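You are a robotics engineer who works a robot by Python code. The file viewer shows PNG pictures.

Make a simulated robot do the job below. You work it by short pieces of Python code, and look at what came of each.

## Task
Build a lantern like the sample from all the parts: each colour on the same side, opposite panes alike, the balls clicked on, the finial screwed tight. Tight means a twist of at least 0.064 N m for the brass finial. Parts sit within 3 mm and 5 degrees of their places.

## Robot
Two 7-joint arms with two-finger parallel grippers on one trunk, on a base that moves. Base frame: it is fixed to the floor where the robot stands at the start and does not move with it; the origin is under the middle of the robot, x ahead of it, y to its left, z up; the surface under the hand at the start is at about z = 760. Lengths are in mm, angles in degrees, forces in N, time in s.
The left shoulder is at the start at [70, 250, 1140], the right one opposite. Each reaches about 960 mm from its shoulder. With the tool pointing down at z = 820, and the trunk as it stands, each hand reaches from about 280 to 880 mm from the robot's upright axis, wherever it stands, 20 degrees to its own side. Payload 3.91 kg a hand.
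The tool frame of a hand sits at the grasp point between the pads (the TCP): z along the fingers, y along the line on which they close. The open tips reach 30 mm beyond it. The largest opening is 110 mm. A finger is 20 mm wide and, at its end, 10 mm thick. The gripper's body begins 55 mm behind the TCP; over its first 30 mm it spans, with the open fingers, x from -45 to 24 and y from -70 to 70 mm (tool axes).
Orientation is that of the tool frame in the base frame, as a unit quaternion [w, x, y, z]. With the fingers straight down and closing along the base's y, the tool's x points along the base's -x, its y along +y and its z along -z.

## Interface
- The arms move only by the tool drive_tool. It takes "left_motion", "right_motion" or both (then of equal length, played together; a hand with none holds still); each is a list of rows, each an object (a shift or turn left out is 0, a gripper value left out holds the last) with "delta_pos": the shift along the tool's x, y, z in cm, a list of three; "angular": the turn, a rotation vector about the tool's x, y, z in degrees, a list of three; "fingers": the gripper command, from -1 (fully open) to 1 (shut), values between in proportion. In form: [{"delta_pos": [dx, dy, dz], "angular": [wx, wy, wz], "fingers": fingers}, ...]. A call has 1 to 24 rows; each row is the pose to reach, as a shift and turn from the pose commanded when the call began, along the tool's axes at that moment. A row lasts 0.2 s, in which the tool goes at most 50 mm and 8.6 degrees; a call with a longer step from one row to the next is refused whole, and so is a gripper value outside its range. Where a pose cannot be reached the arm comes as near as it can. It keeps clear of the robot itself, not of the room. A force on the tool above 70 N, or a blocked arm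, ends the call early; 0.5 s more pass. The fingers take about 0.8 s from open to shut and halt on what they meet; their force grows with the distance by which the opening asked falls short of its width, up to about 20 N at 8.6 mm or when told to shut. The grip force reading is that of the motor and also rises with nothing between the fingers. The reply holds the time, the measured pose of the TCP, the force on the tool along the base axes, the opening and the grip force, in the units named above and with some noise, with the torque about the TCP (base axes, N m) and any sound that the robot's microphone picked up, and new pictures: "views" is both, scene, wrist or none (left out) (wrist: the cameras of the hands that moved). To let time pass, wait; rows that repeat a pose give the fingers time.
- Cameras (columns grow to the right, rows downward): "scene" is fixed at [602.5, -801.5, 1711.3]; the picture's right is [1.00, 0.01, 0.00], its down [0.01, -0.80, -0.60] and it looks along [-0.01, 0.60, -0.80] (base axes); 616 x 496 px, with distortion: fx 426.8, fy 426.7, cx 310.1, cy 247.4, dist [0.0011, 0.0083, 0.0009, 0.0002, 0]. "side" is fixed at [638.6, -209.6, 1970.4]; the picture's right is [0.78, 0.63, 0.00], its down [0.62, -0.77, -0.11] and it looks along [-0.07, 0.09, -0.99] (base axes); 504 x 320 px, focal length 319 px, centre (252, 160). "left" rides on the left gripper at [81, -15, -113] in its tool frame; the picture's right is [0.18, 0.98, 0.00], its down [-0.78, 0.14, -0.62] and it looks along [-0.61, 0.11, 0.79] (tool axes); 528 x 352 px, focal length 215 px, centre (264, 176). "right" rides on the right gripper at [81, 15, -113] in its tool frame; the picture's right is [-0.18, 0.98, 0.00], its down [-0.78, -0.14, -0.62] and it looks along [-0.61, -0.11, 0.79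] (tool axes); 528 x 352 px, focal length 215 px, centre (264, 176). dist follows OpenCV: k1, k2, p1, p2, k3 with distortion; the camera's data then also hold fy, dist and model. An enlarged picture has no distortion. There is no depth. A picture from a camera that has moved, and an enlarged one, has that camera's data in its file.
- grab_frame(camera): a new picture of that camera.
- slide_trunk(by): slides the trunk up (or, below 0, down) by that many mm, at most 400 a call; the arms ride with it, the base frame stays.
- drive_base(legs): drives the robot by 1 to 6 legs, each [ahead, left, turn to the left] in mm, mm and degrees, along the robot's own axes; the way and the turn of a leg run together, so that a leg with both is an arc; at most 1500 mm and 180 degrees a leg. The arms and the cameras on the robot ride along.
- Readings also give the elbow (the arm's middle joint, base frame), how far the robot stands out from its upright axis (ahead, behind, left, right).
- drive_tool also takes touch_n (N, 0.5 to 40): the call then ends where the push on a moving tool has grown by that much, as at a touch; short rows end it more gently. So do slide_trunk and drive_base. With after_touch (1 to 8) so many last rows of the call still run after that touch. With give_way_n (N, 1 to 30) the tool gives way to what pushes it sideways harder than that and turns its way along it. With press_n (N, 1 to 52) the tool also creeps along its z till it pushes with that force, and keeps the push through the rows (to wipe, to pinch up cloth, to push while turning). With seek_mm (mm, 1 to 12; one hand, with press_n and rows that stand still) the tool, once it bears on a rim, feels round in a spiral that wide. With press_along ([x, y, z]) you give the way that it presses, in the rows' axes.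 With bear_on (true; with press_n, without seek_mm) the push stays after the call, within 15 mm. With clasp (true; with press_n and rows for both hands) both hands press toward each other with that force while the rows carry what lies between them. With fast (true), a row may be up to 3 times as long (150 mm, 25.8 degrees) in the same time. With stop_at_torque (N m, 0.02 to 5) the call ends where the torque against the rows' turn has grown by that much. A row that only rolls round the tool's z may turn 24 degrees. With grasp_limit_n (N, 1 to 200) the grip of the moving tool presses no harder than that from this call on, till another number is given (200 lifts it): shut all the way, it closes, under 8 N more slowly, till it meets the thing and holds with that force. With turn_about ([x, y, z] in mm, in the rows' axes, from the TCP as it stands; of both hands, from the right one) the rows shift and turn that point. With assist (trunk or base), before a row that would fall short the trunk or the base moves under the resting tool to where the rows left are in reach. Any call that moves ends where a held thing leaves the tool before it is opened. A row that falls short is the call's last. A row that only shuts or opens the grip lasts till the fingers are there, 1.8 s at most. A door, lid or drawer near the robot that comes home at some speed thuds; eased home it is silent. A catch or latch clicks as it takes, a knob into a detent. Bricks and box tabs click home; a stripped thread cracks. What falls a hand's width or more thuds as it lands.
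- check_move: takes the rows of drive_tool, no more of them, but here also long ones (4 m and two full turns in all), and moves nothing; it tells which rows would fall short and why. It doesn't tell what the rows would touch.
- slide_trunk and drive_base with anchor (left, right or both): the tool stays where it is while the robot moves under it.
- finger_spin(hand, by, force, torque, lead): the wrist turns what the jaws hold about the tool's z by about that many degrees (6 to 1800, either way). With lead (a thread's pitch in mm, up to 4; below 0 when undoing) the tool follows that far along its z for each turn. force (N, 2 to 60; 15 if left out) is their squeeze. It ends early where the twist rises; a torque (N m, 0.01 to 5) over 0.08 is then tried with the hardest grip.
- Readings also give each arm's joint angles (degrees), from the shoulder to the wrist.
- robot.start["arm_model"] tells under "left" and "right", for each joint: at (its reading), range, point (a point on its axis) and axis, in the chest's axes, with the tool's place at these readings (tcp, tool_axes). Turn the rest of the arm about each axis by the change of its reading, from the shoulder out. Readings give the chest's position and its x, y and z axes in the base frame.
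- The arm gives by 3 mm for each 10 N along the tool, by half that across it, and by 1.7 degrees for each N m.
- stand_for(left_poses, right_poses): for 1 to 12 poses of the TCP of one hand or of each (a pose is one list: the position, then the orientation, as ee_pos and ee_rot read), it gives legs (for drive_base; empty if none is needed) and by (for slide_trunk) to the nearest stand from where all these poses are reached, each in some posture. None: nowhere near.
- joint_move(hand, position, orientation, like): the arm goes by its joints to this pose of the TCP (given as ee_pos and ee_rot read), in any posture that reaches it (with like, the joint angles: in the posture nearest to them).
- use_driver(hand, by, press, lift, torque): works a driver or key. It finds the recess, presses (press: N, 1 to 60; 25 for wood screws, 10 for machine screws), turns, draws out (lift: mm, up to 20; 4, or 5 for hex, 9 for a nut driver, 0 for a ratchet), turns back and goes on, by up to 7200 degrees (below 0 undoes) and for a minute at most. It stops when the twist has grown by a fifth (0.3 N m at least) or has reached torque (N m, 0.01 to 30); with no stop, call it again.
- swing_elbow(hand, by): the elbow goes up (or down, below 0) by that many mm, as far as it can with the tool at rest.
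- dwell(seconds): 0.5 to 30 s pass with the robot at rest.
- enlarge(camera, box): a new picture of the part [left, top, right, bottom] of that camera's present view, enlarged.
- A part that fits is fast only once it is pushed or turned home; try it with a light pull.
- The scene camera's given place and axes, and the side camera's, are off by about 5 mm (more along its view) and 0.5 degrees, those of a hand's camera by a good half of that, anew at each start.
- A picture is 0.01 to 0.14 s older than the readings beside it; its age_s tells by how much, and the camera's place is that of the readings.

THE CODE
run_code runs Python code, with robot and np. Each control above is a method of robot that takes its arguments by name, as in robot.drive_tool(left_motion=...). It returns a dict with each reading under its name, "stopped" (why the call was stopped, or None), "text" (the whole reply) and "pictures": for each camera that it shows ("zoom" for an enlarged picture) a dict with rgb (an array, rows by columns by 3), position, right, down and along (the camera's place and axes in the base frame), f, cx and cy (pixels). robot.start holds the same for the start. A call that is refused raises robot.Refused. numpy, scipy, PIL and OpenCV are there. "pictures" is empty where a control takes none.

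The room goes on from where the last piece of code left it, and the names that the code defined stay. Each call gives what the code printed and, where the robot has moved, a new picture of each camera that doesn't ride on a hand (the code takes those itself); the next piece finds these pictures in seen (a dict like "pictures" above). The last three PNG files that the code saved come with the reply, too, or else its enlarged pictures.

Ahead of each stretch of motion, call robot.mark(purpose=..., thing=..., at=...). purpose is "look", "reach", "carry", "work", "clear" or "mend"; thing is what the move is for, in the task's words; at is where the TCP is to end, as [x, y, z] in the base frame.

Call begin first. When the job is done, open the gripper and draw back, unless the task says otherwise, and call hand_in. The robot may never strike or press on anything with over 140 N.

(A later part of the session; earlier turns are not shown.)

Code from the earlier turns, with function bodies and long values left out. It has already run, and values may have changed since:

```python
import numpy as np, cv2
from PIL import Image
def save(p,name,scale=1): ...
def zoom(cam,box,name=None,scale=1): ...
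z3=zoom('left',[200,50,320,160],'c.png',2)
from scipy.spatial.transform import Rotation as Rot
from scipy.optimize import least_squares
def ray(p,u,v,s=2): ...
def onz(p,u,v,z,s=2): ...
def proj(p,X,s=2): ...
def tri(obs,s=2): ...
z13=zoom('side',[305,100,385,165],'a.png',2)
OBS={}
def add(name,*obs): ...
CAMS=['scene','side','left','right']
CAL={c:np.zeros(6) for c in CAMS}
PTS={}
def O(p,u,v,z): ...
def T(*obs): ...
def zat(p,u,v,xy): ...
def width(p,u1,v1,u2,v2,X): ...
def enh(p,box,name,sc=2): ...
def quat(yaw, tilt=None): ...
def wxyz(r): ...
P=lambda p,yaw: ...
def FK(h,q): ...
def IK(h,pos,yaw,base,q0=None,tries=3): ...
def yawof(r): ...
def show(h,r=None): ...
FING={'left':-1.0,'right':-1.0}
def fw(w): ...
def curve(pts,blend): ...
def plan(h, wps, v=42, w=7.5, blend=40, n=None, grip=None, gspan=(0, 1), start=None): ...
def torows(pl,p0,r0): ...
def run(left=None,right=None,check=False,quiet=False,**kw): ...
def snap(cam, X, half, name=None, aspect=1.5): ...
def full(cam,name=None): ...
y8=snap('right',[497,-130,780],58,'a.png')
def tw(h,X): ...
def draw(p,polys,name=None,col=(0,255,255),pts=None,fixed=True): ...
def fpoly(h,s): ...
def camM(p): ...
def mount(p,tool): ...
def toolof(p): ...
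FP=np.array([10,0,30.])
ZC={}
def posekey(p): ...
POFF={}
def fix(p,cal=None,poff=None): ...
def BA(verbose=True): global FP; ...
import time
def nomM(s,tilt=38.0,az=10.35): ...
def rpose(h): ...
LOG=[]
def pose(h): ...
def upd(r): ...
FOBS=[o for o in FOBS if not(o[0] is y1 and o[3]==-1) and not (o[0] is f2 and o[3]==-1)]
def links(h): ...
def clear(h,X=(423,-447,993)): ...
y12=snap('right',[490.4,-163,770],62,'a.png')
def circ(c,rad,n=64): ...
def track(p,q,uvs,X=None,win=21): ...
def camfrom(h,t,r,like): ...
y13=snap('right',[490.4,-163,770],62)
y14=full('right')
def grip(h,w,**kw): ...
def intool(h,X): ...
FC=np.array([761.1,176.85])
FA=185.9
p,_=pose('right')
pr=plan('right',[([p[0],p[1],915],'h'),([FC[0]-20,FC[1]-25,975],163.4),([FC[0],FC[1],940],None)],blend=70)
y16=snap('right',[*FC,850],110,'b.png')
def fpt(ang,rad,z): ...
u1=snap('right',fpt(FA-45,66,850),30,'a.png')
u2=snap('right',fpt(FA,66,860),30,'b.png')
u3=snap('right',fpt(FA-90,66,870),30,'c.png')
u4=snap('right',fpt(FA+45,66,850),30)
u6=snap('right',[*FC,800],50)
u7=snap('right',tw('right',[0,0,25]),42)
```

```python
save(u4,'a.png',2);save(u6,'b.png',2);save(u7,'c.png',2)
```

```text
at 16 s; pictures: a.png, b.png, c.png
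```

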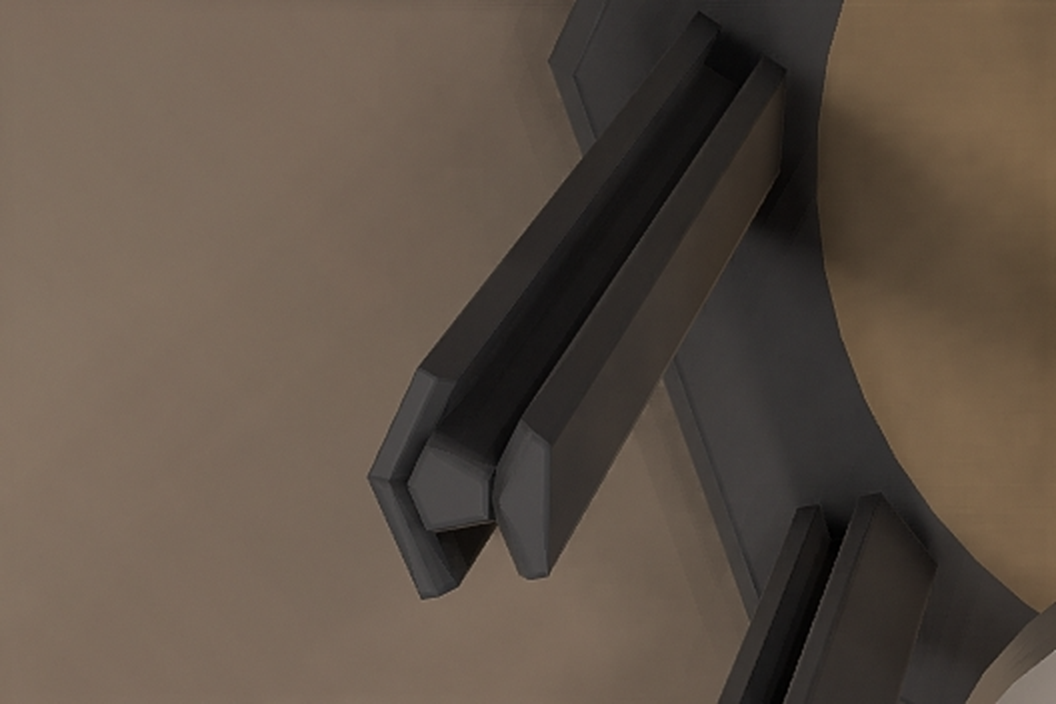

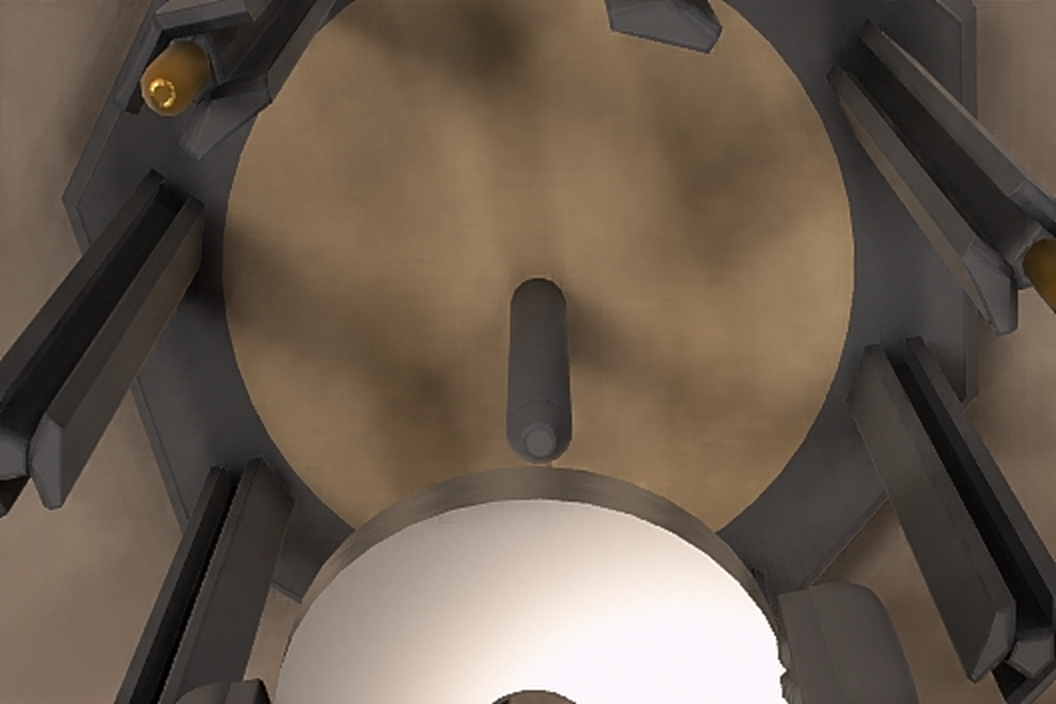

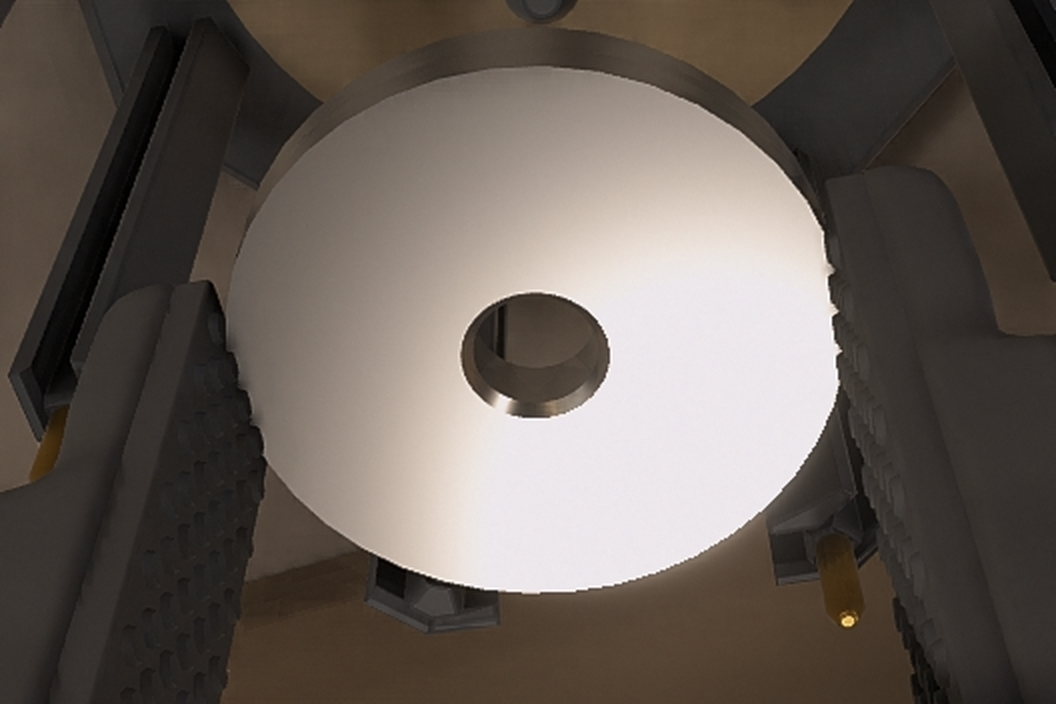

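```python
FE={'tip':[66.7,0,890],'oct':[73,0,876],'olt':[69,9,876],'ilt':[60,5.5,876],'ocb':[73,0,778],'olb':[69,9,778],'ilb':[60,5.5,778],'gob':[66.5,8,778],'gib':[62,6.3,778],'bc':[81,0,778],'bo':[84,0,775],'bb':[84,0,762],'cp':[0,0,838],'got':[66.5,8,873],'git':[62,6.3,873]}
FE={k:np.array(v,float) for k,v in FE.items()}
FPOSE=np.array([FC[0],FC[1],FA])
def feat(name,k,s=0,fe=None,fp=None):
    r,t,z=(fe or FE)[name];fp=FPOSE if fp is None else fp;a=np.radians(fp[2]+45*k);t=t*s
    if name=='cp': r=0
    return np.array([fp[0]+r*np.cos(a)-t*np.sin(a),fp[1]+r*np.sin(a)+t*np.cos(a),z])
FO=[]
def fo(p,k,*items):
    for n,s,u,v in items: FO.append((p,n,k,s,u,v))
fo(u1,7,('oct',0,604,296),('olt',1,441,331),('olt',-1,733,403),('ilt',1,467,519),('ilt',-1,630,558),('ocb',0,514,175),('olb',1,406,203),('bc',0,537,57),('bo',0,543,9),('got',1,444,378),('got',-1,706,441),('git',1,460,468),('git',-1,653,516))
fo(u2,0,('tip',0,446,438),('oct',0,433,309),('olt',-1,584,274),('olt',1,364,455),('ilt',-1,630,452),('ilt',1,506,549),('olb',-1,746,98),('gob',-1,752,133),('gib',-1,765,191),('ilb',-1,773,222),('bc',0,583,27),('got',-1,598,318),('git',-1,621,403))
fo(u2,1,('bo',0,279,612),('bc',0,304,626),('olb',-1,430,562),('gob',-1,450,577),('gib',-1,497,607),('ilb',-1,516,621))
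fo(u3,6,('tip',0,648,440),('oct',0,666,327),('olt',1,562,242),('olt',-1,661,475),('ilt',1,456,371),('ilt',-1,516,501),('gib',1,247,49),('ilb',1,228,68),('got',1,530,269),('git',1,474,334))
fo(u3,5,('olb',1,385,501),('gob',1,362,505),('gib',1,318,513),('ilb',1,291,517),('ilb',-1,262,606))
fo(u4,1,('oct',0,368,476),('olt',-1,421,368),('olt',1,422,599),('ilt',-1,551,445),('ilt',1,549,576),('olb',-1,699,11),('gob',-1,719,27),('gib',-1,766,55),('ilb',-1,786,70),('ilb',1,781,170),('bo',0,548,62),('bc',0,574,76),('got',-1,456,380),('git',-1,523,419))
fo(u4,2,('olb',-1,799,508),('gob',-1,820,505),('gib',-1,860,496),('ilb',-1,881,493),('ilb',1,938,563))
fo(u6,0,('cp',0,539,440));fo(u7,4,('tip',0,848,620));fo(u7,3,('oct',0,430,632),('olt',-1,365,602),('olt',1,499,623))
for n,k in(('pinA',0),('pinB',2),('pinC',4),('pinD',6)):
    for p,u,v in OBS.pop(n): fo(p,k,('tip',0,u,v))
for p,u,v in OBS.pop('cpin'): fo(p,0,('cp',0,u,v))
for n,k in(('cA',0),('cAB',1),('cB',2),('cBC',3)):
    for p,u,v in OBS.pop(n):
        if not(p is z3 and k==1) and not(p is z13 and k==3): fo(p,k,('bb',0,u,v))
add('disc',(y13,543,338));add('fintip',(y14,787,189));add('wick',(y14,253,419))
def BA2(verbose=(),sp=0.9,sr=0.12):
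    global FP,FPOSE
    names=[n for n in OBS if len(OBS[n])>1];fn=list(FE)
    X0=np.array([tri([(fix(p),u,v) for p,u,v in OBS[n]])[0] for n in names])
    allp=[(p,u,v) for n in names for p,u,v in OBS[n]]+[(o[0],o[4],o[5]) for o in FO]+[(o[0],o[4],o[5]) for o in FOBS]
    pi=np.array([j for j,n in enumerate(names) for o in OBS[n]]);n1=len(pi);n2=n1+len(FO)
    keys=sorted({posekey(p) for p,u,v in allp[:n2] if p['cam'] in('left','right')});nk=len(keys)
    ci=np.array([CAMS.index(p['cam']) for p,u,v in allp]);ki=np.array([keys.index(posekey(p)) if (p['cam'] in('left','right') and i<n2) else nk for i,(p,u,v) in enumerate(allp)])
    Ms=np.array([camM(p) for p,u,v in allp]);Ps=np.array([p['position'] for p,u,v in allp]);Fs=np.array([p['f'] for p,u,v in allp]);Cs=np.array([[p['cx'],p['cy']] for p,u,v in allp]);UV=np.array([[u,v] for p,u,v in allp],float)
    fi=np.array([fn.index(o[1]) for o in FO]);fk=np.array([o[2] for o in FO]);fs=np.array([o[3] for o in FO]);fr=np.array([o[1]!='cp' for o in FO])
    tl=[toolof(o[0]) for o in FOBS];tT=np.array([t for t,r in tl]);tR=np.array([r.as_matrix() for t,r in tl]);fS=np.array([[o[1],o[2],o[3]] for o in FOBS])
    FE0=np.array([FE[k] for k in fn]);nf=len(fn);o1=30+3*nf;o2=o1+6*nk
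    def err(x):
        cal=x[:24].reshape(4,6);fp=x[24:27];ps=x[27:30];fe=x[30:o1].reshape(-1,3);po=np.vstack([x[o1:o2].reshape(-1,6),np.zeros(6)]);X=x[o2:].reshape(-1,3)
        a=np.radians(ps[2]+45*fk);r=fe[fi,0]*fr;t=fe[fi,1]*fs
        Xf=np.stack([ps[0]+r*np.cos(a)-t*np.sin(a),ps[1]+r*np.sin(a)+t*np.cos(a),fe[fi,2]],1)
        Xt=tT+np.einsum('nij,nj->ni',tR,np.stack([fS[:,2]*fp[0],fS[:,0]*(fS[:,1]/2+fp[1]),0*fS[:,0]+fp[2]],1))
        XX=np.vstack([X[pi],Xf,Xt]);c=cal[ci]+po[ki]
        Y=np.einsum('nji,nj->ni',Ms,XX-Ps)-c[:,:3];Y=Rot.from_rotvec(-np.radians(c[:,3:])).apply(Y)
        e=(Y[:,:2]/Y[:,2:]*Fs[:,None]+Cs)*2-UV;return e,2*Fs/Y[:,2],cal,fp,fe,po,X
    def res(x):
        e,sc,cal,fp,fe,po,X=err(x);sig=np.hypot(1.5,.1*sc);sig[n2:]=.2*sc[n2:]
        fz=lambda k:fe[fn.index(k),2]
        zc=[fz('oct')-fz('olt'),fz('oct')-fz('ilt'),fz('got')-fz('git')]+[fz('bc')-fz(k) for k in('ocb','olb','ilb','gob','gib')]
        return np.r_[(e/sig[:,None]).ravel(),(cal/(np.array([3.5,3.5,6,.4,.4,.4])*np.array([1,1,.6,.6])[:,None])).ravel(),(po[:-1]/([sp]*3+[sr]*3)).ravel(),(fp-[10,0,30])/[.7,1.5,.7],((fe-FE0)/10).ravel(),np.array(zc)/.05,[(X[names.index(n),2]-z)/s for n,(z,s) in ZC.items() if n in names],[(fz(n)-z)/s for n,(z,s) in ZC.items() if n in fn]]
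    s=least_squares(res,np.r_[np.concatenate([CAL[c] for c in CAMS]),FP,FPOSE,FE0.ravel(),np.concatenate([POFF.get(k,np.zeros(6)) for k in keys]),X0.ravel()],loss='soft_l1',f_scale=2,max_nfev=30)
    x=s.x;cov=np.linalg.inv(s.jac.T@s.jac);sd=np.sqrt(np.diag(cov))
    for i,c in enumerate(CAMS): CAL[c]=x[6*i:6*i+6];print(c,CAL[c],sd[6*i:6*i+6])
    FP=x[24:27];FPOSE=x[27:30];print('cost',s.cost,'FP',FP,'frame',FPOSE,sd[27:30])
    e,sc=err(x)[:2];en=np.linalg.norm(e,axis=1)
    for i,k in enumerate(fn):
        FE[k]=x[30+3*i:33+3*i]
        if 'frame' in verbose: print(k,FE[k],np.round(en[n1:n2][fi==i],1))
    for i,k in enumerate(keys):
        POFF[k]=x[o1+6*i:o1+6*i+6];p=[p for p,u,v in allp if posekey(p)==k][0];print(k[0],np.array(k[1:]),'world off',camM(p)@POFF[k][:3],camM(p)@POFF[k][3:])
    for j,n in enumerate(names):
        PTS[n]=x[o2+3*j:o2+3*j+3]
        if n in verbose or 'all' in verbose: print(n,PTS[n],np.round(en[:n1][pi==j],1))
    print('finger res mm',np.round(en[n2:]/sc[n2:],2))
BA2(('frame','disc','fintip','wick','cup'))
```

```text
scene [ 0.17  0.27  9.21 -0.25 -0.11  0.03] [1.61 1.96 2.07 0.09 0.08 0.08]
side [ 0.3  -1.7   7.55 -0.2  -0.1  -0.18] [2.47 2.08 1.91 0.1  0.12 0.08]
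left [ 3.11 -2.52  5.05 -0.17  0.01 -0.01] [0.44 0.63 1.06 0.15 0.14 0.08]
right [ 0.79 -5.35 -1.   -0.21 -0.12  0.08] [0.28 0.55 1.02 0.09 0.09 0.07]
cost 91.87368859359731 FP [ 9.56  0.6  29.24] frame [762.58 176.89 185.82] [0.83 0.59 0.1 ]
tip [ 66.99  -0.   889.77] [0.1 0.1 0.7 1.4 0.5 2.3 0.4 0.7 0.6 0.7 0.6 1.2 2.4 1.9 1.  1.  0.4 0.8 0.7 1.8 0.6 1.2 1.9]
oct [ 72.29  -0.   875.95] [1.4 2.1 1.2 1.1 2. ]
olt [ 68.6    8.95 875.95] [1.9 1.9 1.1 1.9 2.3 1.4 2.2 1.  0.1 2.1]
ilt [ 59.48   5.16 875.96] [0.8 0.2 0.7 0.7 1.8 2.1 1.1 0.9]
ocb [ 72.05  -0.   776.84] [1.9]
olb [ 68.4    8.9  776.84] [4.5 1.1 0.5 1.4 0.8 0.3]
ilb [ 59.36   5.05 776.83] [0.5 1.3 0.2 1.9 1.9 1.  0.9 0.9 0.2]
gob [ 66.24   7.85 776.84] [3.3 1.4 1.4 1.8 0.6]
gib [ 61.66   5.99 776.84] [1.1 1.8 4.8 3.1 1.1 1.5]
bc [ 80.73   0.   776.84] [1.  1.1 1.3 0.1]
bo [ 84.     0.   773.89] [1.  0.7 0.9]
bb [ 84.1    0.   761.53] [0.7 1.1 0.5 0.5 1.5 0.8 0.1 0.9 0.5 0.5 0.8 1.3 2.2 0.6 1.2 1. ]
cp [  0.    -0.   837.56] [0.7 2.8 2.4 2.2 1.  2.9]
got [ 66.31   8.06 874.78] [2.7 1.  1.9 1.5 0.9]
git [ 61.78   6.13 874.77] [2.2 0.9 1.3 2.9 1.4]
left [ 488.8  314.2 1113.4] world off [0.91 0.4  0.52] [-0.02 -0.08  0.07]
left [ 600.6  167.5 1242.8] world off [-0.25 -0.12  0.66] [-0.03 -0.04  0.03]
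right [ 376.5 -193.7 1210.6] world off [-0.79 -0.09  0.33] [ 0.12  0.03 -0.01]
right [437.5 -98.7 907.5] world off [-0.58 -1.52  0.39] [-0.05  0.01 -0.03]
right [ 439.1 -102.2  995.3] world off [ 0.05  0.49 -0.58] [0.02 0.04 0.01]
right [ 510.6 -113.  1290.5] world off [ 0.71  0.56 -0.39] [0.   0.01 0.03]
right [ 688.6  213.5 1054. ] world off [-0.11 -0.08 -0.46] [-0.18 -0.09 -0.06]
fintip [505.56 -80.93 797.43] [1.2 2.2 1.4 0.9 0.3 0.3]
disc [ 490.8  -162.83  768.71] [0.8 0.6 0.6 0.7 0.9]
wick [ 430.58 -277.65  776.06] [0.3 1.  0.4 0.3 0.5]
cup [578.42 210.35 826.99] [3.8 0.5 2.1 1.1]
finger res mm [0.18 0.2  0.06 0.08 0.2  0.1  0.15 0.21 0.1  0.11 0.12 0.03 0.1 ]
at 16 s; pictures: none, as the robot has not moved
```

```python
from scipy.spatial import ConvexHull
from scipy.optimize import minimize
from scipy.ndimage import map_coordinates
def hull(P,shrink=0.15):
    e=ConvexHull(np.array(P)).equations.copy();e[:,3]+=shrink;return np.unique(np.round(e,6),axis=0)
def hidden(C,X,hulls):
    hid=np.zeros(len(X),bool);D=X-C
    for e in hulls:
        a=D@e[:,:3].T;b=-(e[:,:3]@C+e[:,3])[None,:]
        with np.errstate(divide='ignore',invalid='ignore'): t=b/a
        t0=np.where(a<0,t,-np.inf).max(1);t1=np.where(a>0,t,np.inf).min(1)
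        hid|=(np.maximum(t0,0)<np.minimum(t1,1))
    return hid
def box(x,y,z): return np.array([[a,b,c] for a in x for b in y for c in z],float)
def cyl(c,r,z0,z1,n=24): return np.vstack([circ([c[0],c[1],z0],r,n)[:-1],circ([c[0],c[1],z1],r,n)[:-1]])
def gripocc(p,w):
    t,r=toolof(p);out=[box([-45,25],[-72,72],[-90,-53])]
    for s in(-1,1):
        out+=[box([-11,11],[s*(w/2-.3),s*(w/2+12)],[0,31]),box([-12,12],[s*(w/2-.3),s*(w/2+20)],[-60,12])]
    return [hull(t+r.apply(b),0) for b in out]
def segs(lines,step=1.0,trim=.4):
    X=[];Tn=[]
    for a,b in lines:
        a=np.array(a,float);b=np.array(b,float);l=np.linalg.norm(b-a);d=(b-a)/l;st=step if l<40 else step*3
        for s in np.linspace(trim,l-trim,max(2,int(l/st))): X.append(a+s*d);Tn.append(d)
    return np.array(X),np.array(Tn)
def csamp(c,r,step=1.0):
    n=max(12,int(2*np.pi*r/step));a=np.arange(n)*2*np.pi/n
    return np.array(c)+r*np.stack([np.cos(a),np.sin(a),0*a],1),np.stack([-np.sin(a),np.cos(a),0*a],1)
def cat(*ms): return np.vstack([m[0] for m in ms]),np.vstack([m[1] for m in ms])
def framemodel(floor=True):
    L=[];H=[]
    for k in range(8):
        f=lambda n,s=0:feat(n,k,s)
        L+=[(f('ilt',1),f('ilt',-1)),(f('oct'),f('ocb'))]
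        for s in(1,-1):
            L+=[(f('oct'),f('olt',s)),(f('olt',s),f('olb',s)),(f('ilt',s),f('ilb',s)),(f('got',s),f('gob',s)),(f('git',s),f('gib',s)),(f('olt',s),f('got',s)),(f('ilt',s),f('git',s))]
            c=f('oct')-2.4*(f('oct')-feat('cp',0))*[1,1,0]/72.3;cb=c.copy();cb[2]=777
            H.append(hull([f('oct'),f('olt',s),f('got',s),c-[0,0,1],f('ocb'),f('olb',s),f('gob',s),cb]))
        ci=f('ilt',1)/2+f('ilt',-1)/2;u=(f('oct')-ci)/np.linalg.norm(f('oct')-ci)
        H.append(hull([f(n,s) for n in('ilt','ilb','git','gib') for s in(1,-1)]+[ci+4*u-[0,0,1],ci+4*u-[0,0,99]]))
        H.append(hull(cyl(f('tip'),3.3,777,875.5,8)))
        if k%2==0: H.append(hull(cyl(f('tip'),2.6,875,889,10)))
        L+=[(f('bo'),feat('bo',k+1)),(f('bc'),feat('bc',k+1))]
    H.append(hull([feat(n,k) for n in('bb','bo','bc') for k in range(8)]))
    H.append(hull(cyl(FPOSE,5,777,835)))
    m=segs(L,.8)
    for k in(0,2,4,6): m=cat(m,csamp(feat('tip',k),1.3,.5))
    if floor: m=cat(m,csamp([FPOSE[0],FPOSE[1],777.0],RFL,3))
    return m,H
def grads(p,sig):
    key='_g%.2f'%sig
    if key not in p:
        a=np.log(p['rgb'].astype(np.float32)+12);a=cv2.GaussianBlur(a,(0,0),sig)
        gx=cv2.Sobel(a,cv2.CV_32F,1,0)/8*sig;gy=cv2.Sobel(a,cv2.CV_32F,0,1)/8*sig
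        p[key]=np.stack([(gx*gx).sum(2),(gx*gy).sum(2),(gy*gy).sum(2)],0)
    return p[key]
def place(X,x,c):
    # x: dx,dy,dz,yaw,rx,ry about c
    return Rot.from_rotvec(np.radians([x[4],x[5],x[3]])).apply(X-c)+c+x[:3]
def efit(pics,model,c,occ=(),sd=(2,2,.8,.15,.1,.1),rng=3.0,name=None,x0=None,w=None,sat=.04,own=(),show_=True,grid=(0,1)):
    X,Tn=model;c=np.array(c,float);sd=np.array(sd,float);x0=np.zeros(6) if x0 is None else np.array(x0,float);D=[]
    for p in pics:
        q=fix(p);C=q['position'];H,W=p['rgb'].shape[:2];X1=place(X,x0,c);uv=proj(q,X1,1)
        oc=list(occ)+(gripocc(p,w) if (w is not None and p['cam'] in('left','right')) else [])
        ok=(uv[:,0]>6)&(uv[:,0]<W-6)&(uv[:,1]>6)&(uv[:,1]<H-6)&~hidden(C,X1,oc)&~hidden(C,X,own)
        d=proj(q,X1+Tn*.1,1)-uv;ln=np.linalg.norm(d,axis=1);d/=ln[:,None]+1e-9;sc=q['f']/np.linalg.norm(c-C)
        wt=np.clip(ln/(.1*sc),0,1)[ok]
        D.append((p,q,X[ok],np.stack([-d[ok,1],d[ok,0]],1),sc,wt))
    Wt=sum(d[5].sum() for d in D)
    def score(x,mm):
        s=0
        for p,q,Xv,n,sc,wt in D:
            if not len(Xv): continue
            g=grads(p,round(max(.8,mm*sc),1));uv=proj(q,place(Xv,x,c),1)-.5;co=[uv[:,1],uv[:,0]]
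            a,b,cc=[map_coordinates(g[i],co,order=1,mode='nearest') for i in range(3)]
            e=np.sqrt(np.maximum(a*n[:,0]**2+2*b*n[:,0]*n[:,1]+cc*n[:,1]**2,0));s+=(wt*e/(e+sat)).sum()
        return s/Wt
    free=sd>0;best=x0.copy()
    if rng:
        gs=np.arange(-rng,rng+.01,.3);bs=-1
        for a in gs:
            for b in gs:
                x=x0.copy();x[grid[0]]+=a;x[grid[1]]+=b;s=score(x,.3)-.002*(((x-x0)[free]/sd[free])**2).sum()
                if s>bs: bs,best=s,x
    for mm in(.3,.15,.05):
        def f(y):
            x=x0.copy();x[free]=y;return -score(x,mm)+.001*(((x-x0)[free]/sd[free])**2).sum()
        y=best[free];st=np.minimum(sd[free],np.array([.3,.3,.5,.4,.4,.4])[free])*mm/.3+.02
        r=minimize(f,y,method='Nelder-Mead',options=dict(initial_simplex=np.vstack([y,y+np.diag(st)]),xatol=.01,fatol=1e-5,maxfev=500));best=x0.copy();best[free]=r.x
    if show_: print('efit',best,'score %.3f'%score(best,.05),'n',[len(d[2]) for d in D])
    if name:
        ims=[]
        for p,q,Xv,n,sc,wt in D:
            im=cv2.resize(np.clip((p['rgb']/255.)**.75*255,0,255).astype(np.uint8),None,fx=2,fy=2,interpolation=cv2.INTER_CUBIC)
            if len(Xv):
                for u,v in proj(q,place(Xv,best,c))-.5: cv2.circle(im,(int(u*16),int(v*16)),14,(0,255,255),-1,cv2.LINE_AA,4)
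            ims.append(im)
        Wm=max(i.shape[1] for i in ims);Image.fromarray(np.vstack([np.pad(i,((0,0),(0,Wm-i.shape[1]),(0,0))) for i in ims[:2]])).save(name)
    return best
print([np.linalg.norm(O(u6,u,v,777)[:2]-FPOSE[:2]) for u,v in[(223,260),(855,260),(720,531),(352,527)]])
RFL=np.mean([np.linalg.norm(O(u6,u,v,777)[:2]-FPOSE[:2]) for u,v in[(223,260),(855,260),(720,531),(352,527)]])
FM,FH=framemodel();FC=FPOSE[:2].copy();FA=FPOSE[2]
t,r=pose('right');dh=hull(t+r.apply(cyl([0,0],29,23,33)),0)
t0=time.time();efit([y16],FM,[*FC,860],occ=[dh],own=FH,w=53.4,name='a.png');print(time.time()-t0)
efit([u1,u2,u3,u4],FM,[*FC,860],occ=[dh],own=FH,w=53.4)
dm=cat(csamp(t+r.apply([0,0,25.3]),28),csamp(t+r.apply([0,0,25.3]),6.6,.5))
xd=efit([u7],dm,t+r.apply([0,0,25.3]),w=53.4,sd=(2,2,2,0,1,1),name='b.png');print('disc in tool',r.inv().apply(xd[:3])+[0,0,25.3])
print('pose off',fix(u7)['position']-fix(u7,None,{})['position'])
```

```text
[np.float64(55.651654612584814), np.float64(55.83281679165743), np.float64(55.96424096422794), np.float64(55.79069356662324)]
efit [-0.02  0.01 -0.14 -0.03  0.   -0.01] score 0.714 n [1965]
1.5882878303527832
efit [-0.04 -0.01  0.23 -0.02 -0.01  0.  ] score 0.714 n [556, 404, 447, 411]
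efit [ 2.19 -1.2  -1.58  0.   -0.07 -0.35] score 0.888 n [219]
disc in tool [-2.44 -0.52 26.89]
pose off [-0.11 -0.08 -0.46]
at 16 s; pictures: a.png, b.png
```

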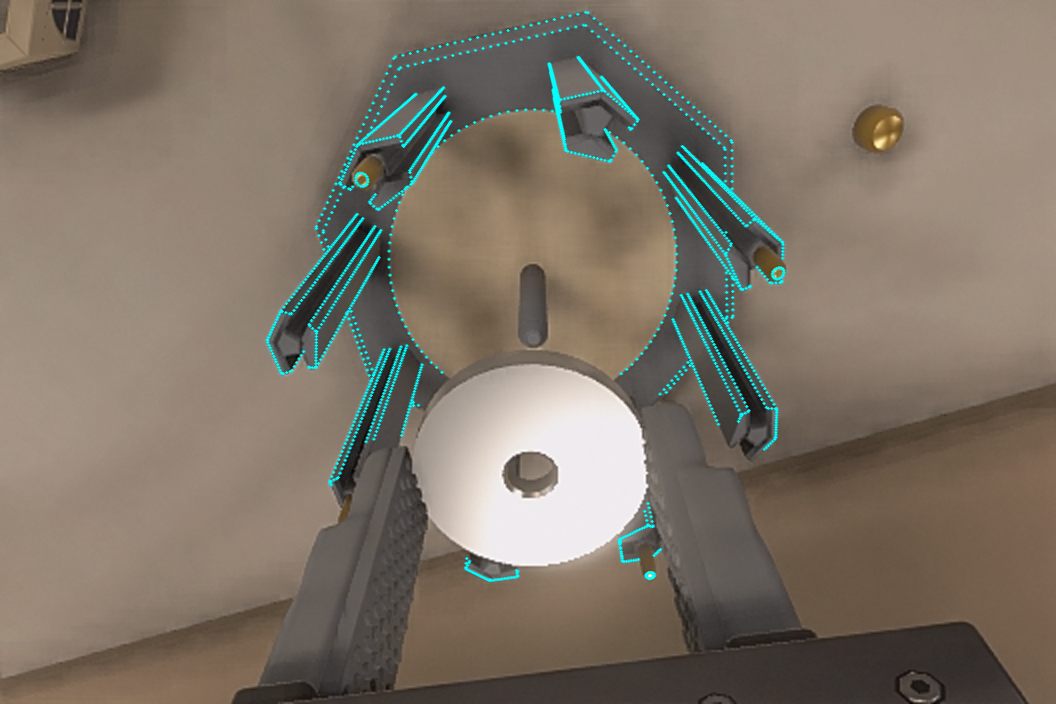

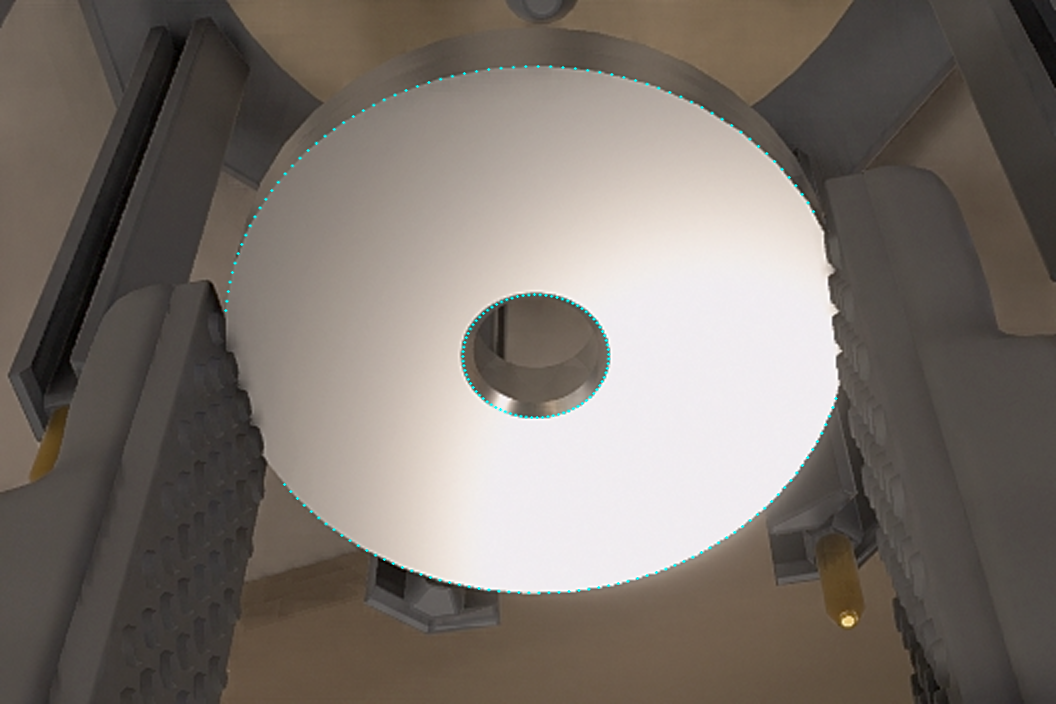

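```python
POFF_BA=dict(POFF);POFF={}
def locframe(h,w,occ=(),name=None,pics=None,zc=860,half=110,**kw):
    pics=pics or [snap(h,[*FC,zc],half)]
    x=efit(pics,FM,[*FC,876],occ=occ,own=FH,w=w,name=name,**kw);return x
def FX(X,x): return place(np.atleast_2d(np.array(X,float)),x,np.array([*FC,876.]))[0]
xf=locframe('right',53.4,[dh],pics=[y16])
xd=efit([u7],dm,t+r.apply([0,0,25.3]),w=53.4,sd=(2,2,.5,0,1,1));dt=r.inv().apply(xd[:3])+[0,0,25.3];print(dt)
R1=quat(FA-45);tgt=FX([*FC,837.6+8+6],xf)-R1.apply(dt);print(tgt)
r_=run(right=plan('right',[(tgt,R1)],v=25))
t,r=pose('right');dh=hull(t+r.apply(cyl(dt,29,23,34)),0)
xf=locframe('right',53.4,[dh],name='a.png',half=150,zc=830)
print('disc - pin',t+r.apply(dt)-FX([*FC,837.6],xf))
s=snap('scene',[*FC,860],40,'b.png')
```

```text
efit [-0.18  0.81  0.09  0.04  0.04  0.01] score 0.713 n [1963]
efit [ 1.88 -0.47 -0.92  0.    0.2   0.14] score 0.886 n [219]
[-1.94  0.09 26.22]
[760.84 178.87 877.91]
right t 17.7 p [762.09 177.5  878.02] yaw 140.6 lean [-0.29 -0.26] F [0.3, -0.5, -1.2] Tq [-0.02, 0.0, -0.02] w 53.4 gf 19.4 j [  68.   -2.  -89.   60. -110.   80.  -78.] stop None
["right joints allow a turn about the tool's z of: [270.0, -90.0]"]
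efit [ 0.63 -0.43  0.86 -0.01  0.02  0.05] score 0.763 n [1770]
disc - pin [ 0.34 -0.26 13.34]
at 18 s; pictures: scene, side, a.png, b.png
```

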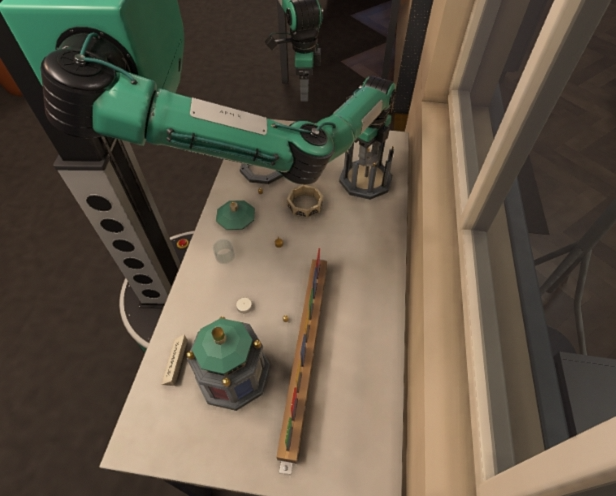

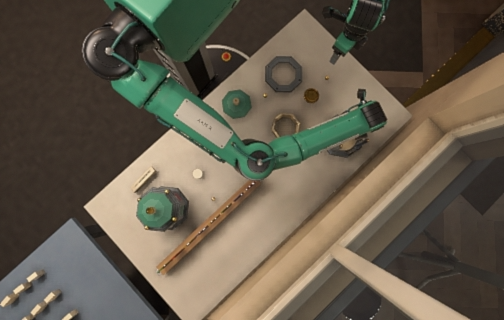

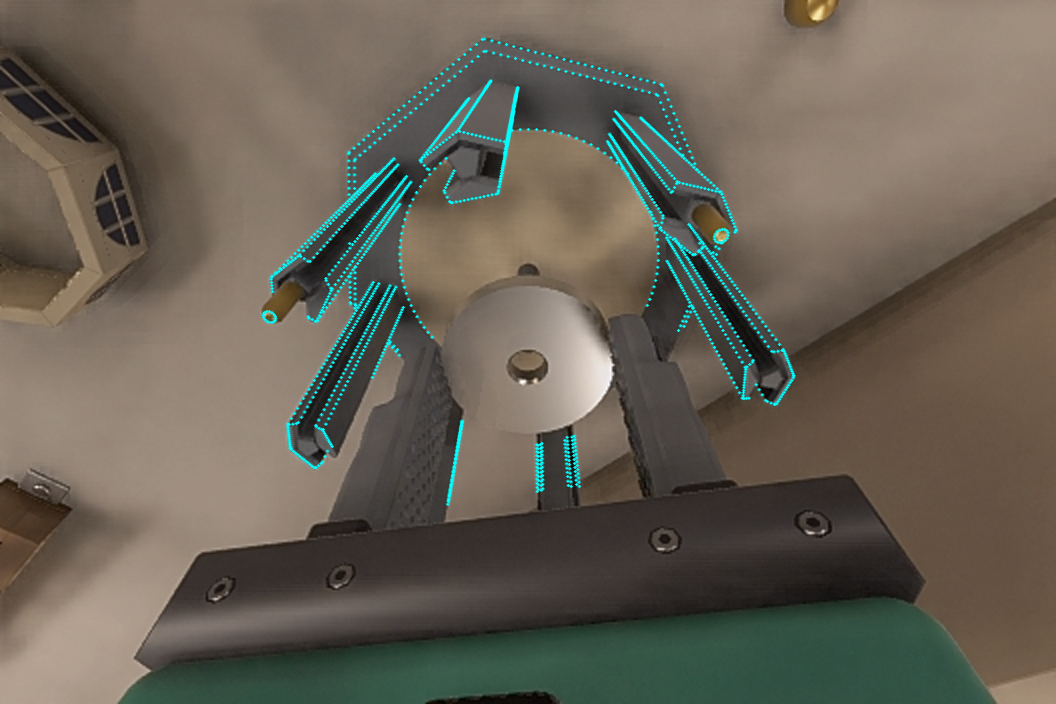

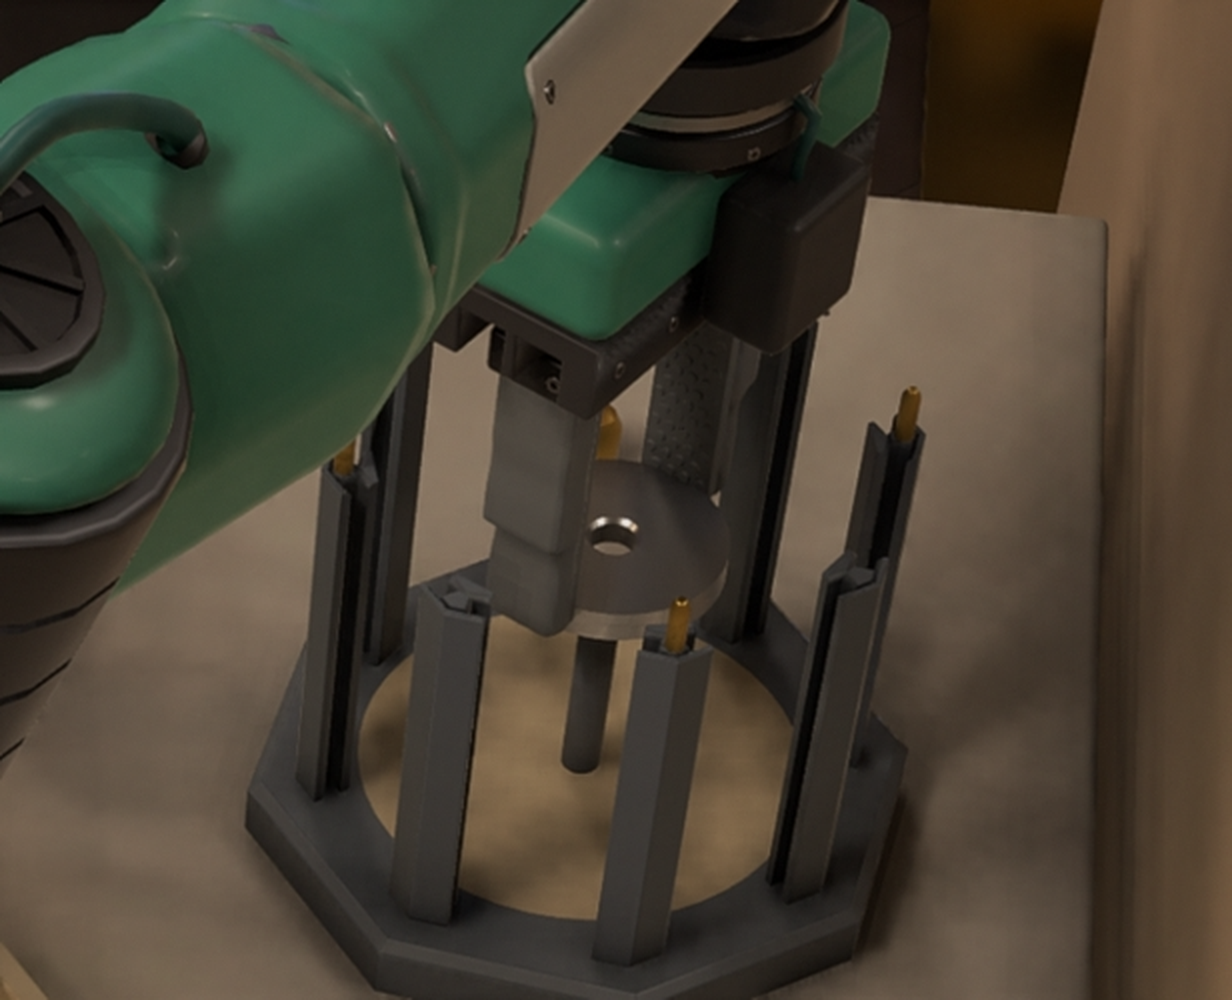

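```python
def rel(h,ds,grip=None,**kw):
    # relative way points in base axes, orientation kept
    p,r=pose(h);return plan(h,[(p+np.array(d,float),'h') for d in ds],grip=grip,**kw)
r_=run(right=rel('right',[[-.3,.25,-5],[-.3,.25,-53]],v=6,blend=2),touch_n=4)
s=snap('scene',[*FC,860],40,'b.png');full('right','a.png');
```

```text
right t 20.5 p [761.35 179.11 824.88] yaw 140.6 lean [-0.2  -0.25] F [-0.3, -2.0, 0.5] Tq [-0.1, 0.04, 0.0] w 53.4 gf 20.2 j [  65.   -4.  -91.   53. -111.   76.  -80.] stop None
["right joints allow a turn about the tool's z of: [270.0, -90.0]"]
at 21 s; pictures: scene, side, b.png, a.png
```

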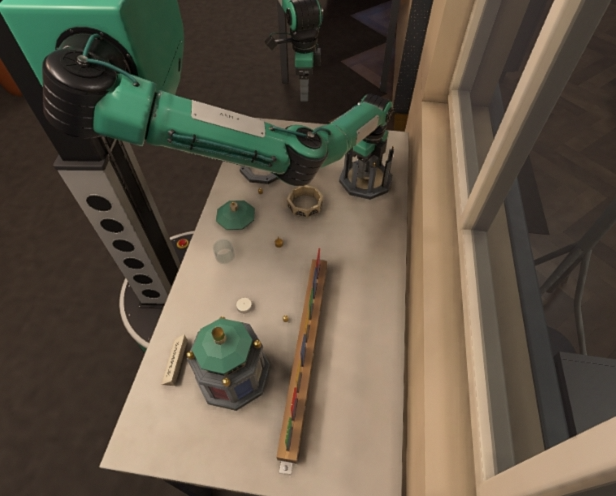

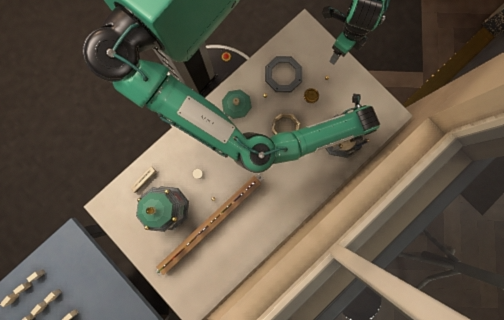

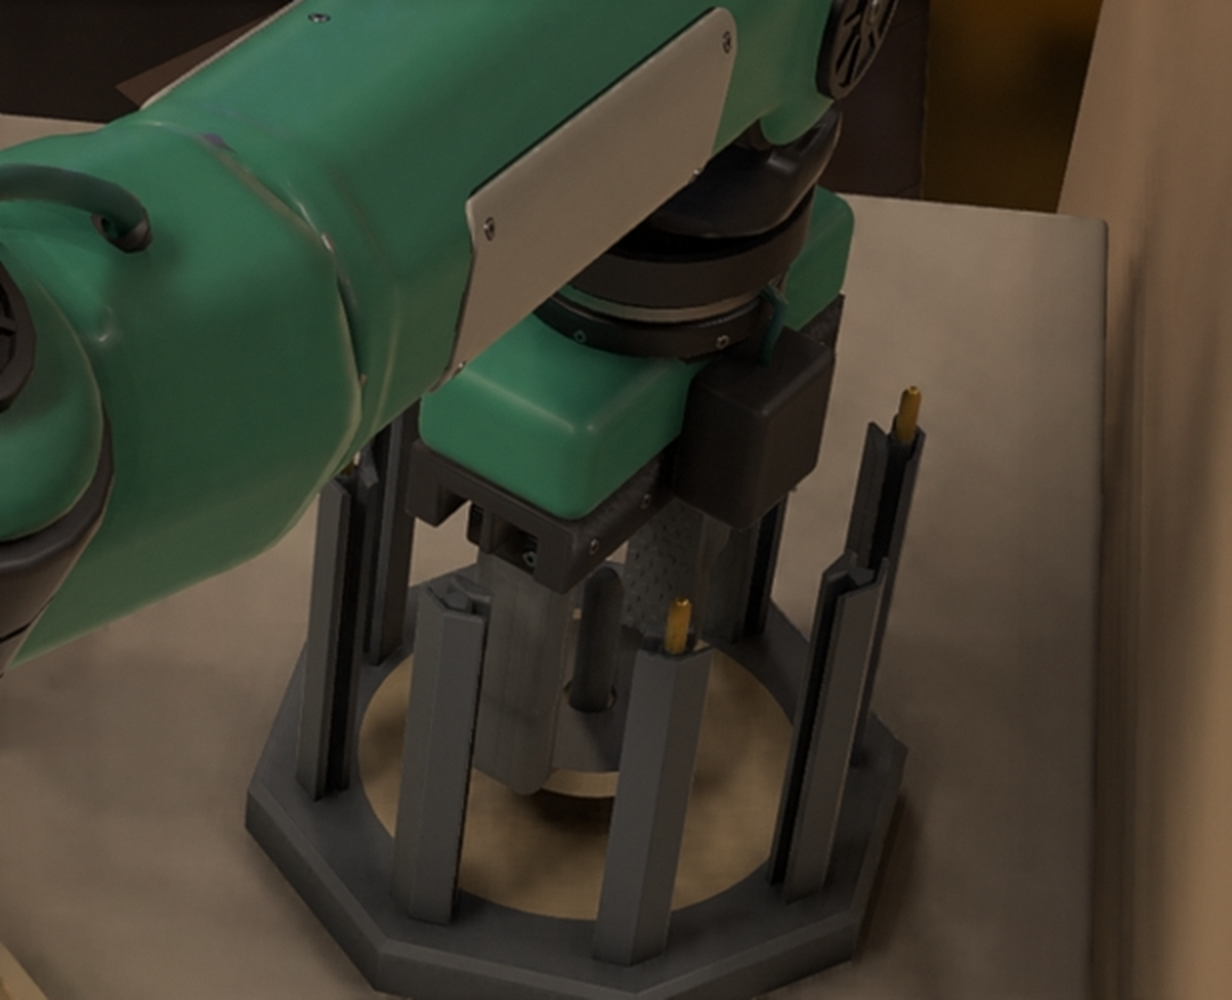

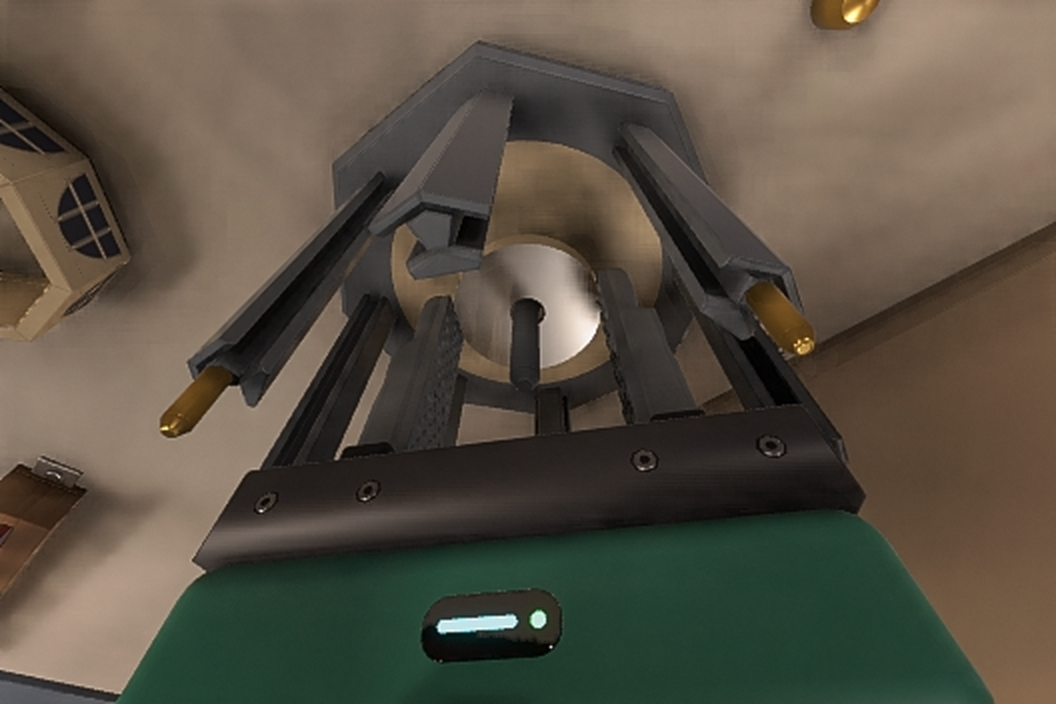

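```python
robot.mark(purpose='clear',thing='steel disc',at=[761,178,945])
grip('right',62)
p,r=pose('right')
r_=run(right=rel('right',[[0,0,115]],v=35))
robot.mark(purpose='reach',thing='candle holder',at=[578.4,210.3,843])
p,r=pose('right')
pr=plan('right',[([p[0]-60,p[1]-90,985],None),([450,-250,930],None),([430.6,-277.6,875],110)],blend=80,grip=58)
pl=plan('left',[([578.4,210.3,905],185)],grip=78)
pl=[(*pose('left'),FING['left'])]*4+pl
run(pl,pr,check=True);r_=run(pl,pr);print(clear('right'))
s=snap('scene',[*FC,820],40,'a.png');v1=snap('left',[578.4,210.3,815],55,'b.png');v2=snap('right',[430.6,-277.6,772],35,'c.png')
```

```text
right t 21.9 p [762.02 178.83 824.73] yaw 140.6 lean [-0.27  0.11] F [0.4, 0.9, -0.4] Tq [0.0, 0.02, -0.04] w 62.4 gf 0.0 j [  65.   -4.  -91.   53. -111.   75.  -80.] stop None
right t 23.4 p [762.56 178.2  939.  ] yaw 140.7 lean [-0.26  0.14] F [0.7, 0.0, 0.4] Tq [-0.04, -0.04, 0.0] w 62.4 gf 0.1 j [  72.    0.  -86.   65. -108.   85.  -75.] stop None
["right joints allow a turn about the tool's z of: [270.0, -90.0]"]
17 rows: every row is in reach
left t 28.0 p [579.14 210.87 904.56] yaw 185.3 lean [-0.03  0.5 ] F [-0.1, -0.1, 0.6] Tq [0.0, 0.0, 0.0] w 77.9 gf 0.0 j [ 67.  39. -96. 117.  65. -81.  86.] stop None
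right t 28.0 p [ 429.8  -278.8   878.08] yaw 110.1 lean [0.05 0.02] F [1.0, 0.3, 0.8] Tq [0.02, -0.02, 0.02] w 58.3 gf 0.0 j [  47.   82.  -92.  135. -129.   65.  -47.] stop None
["left joints allow a turn about the tool's z of: [270.0, -90.0]", "right joints allow a turn about the tool's z of: [220.0, -120.0]"]
[311. 211. 153. 171.]
at 28 s; pictures: scene, side, a.png, b.png, c.png
```

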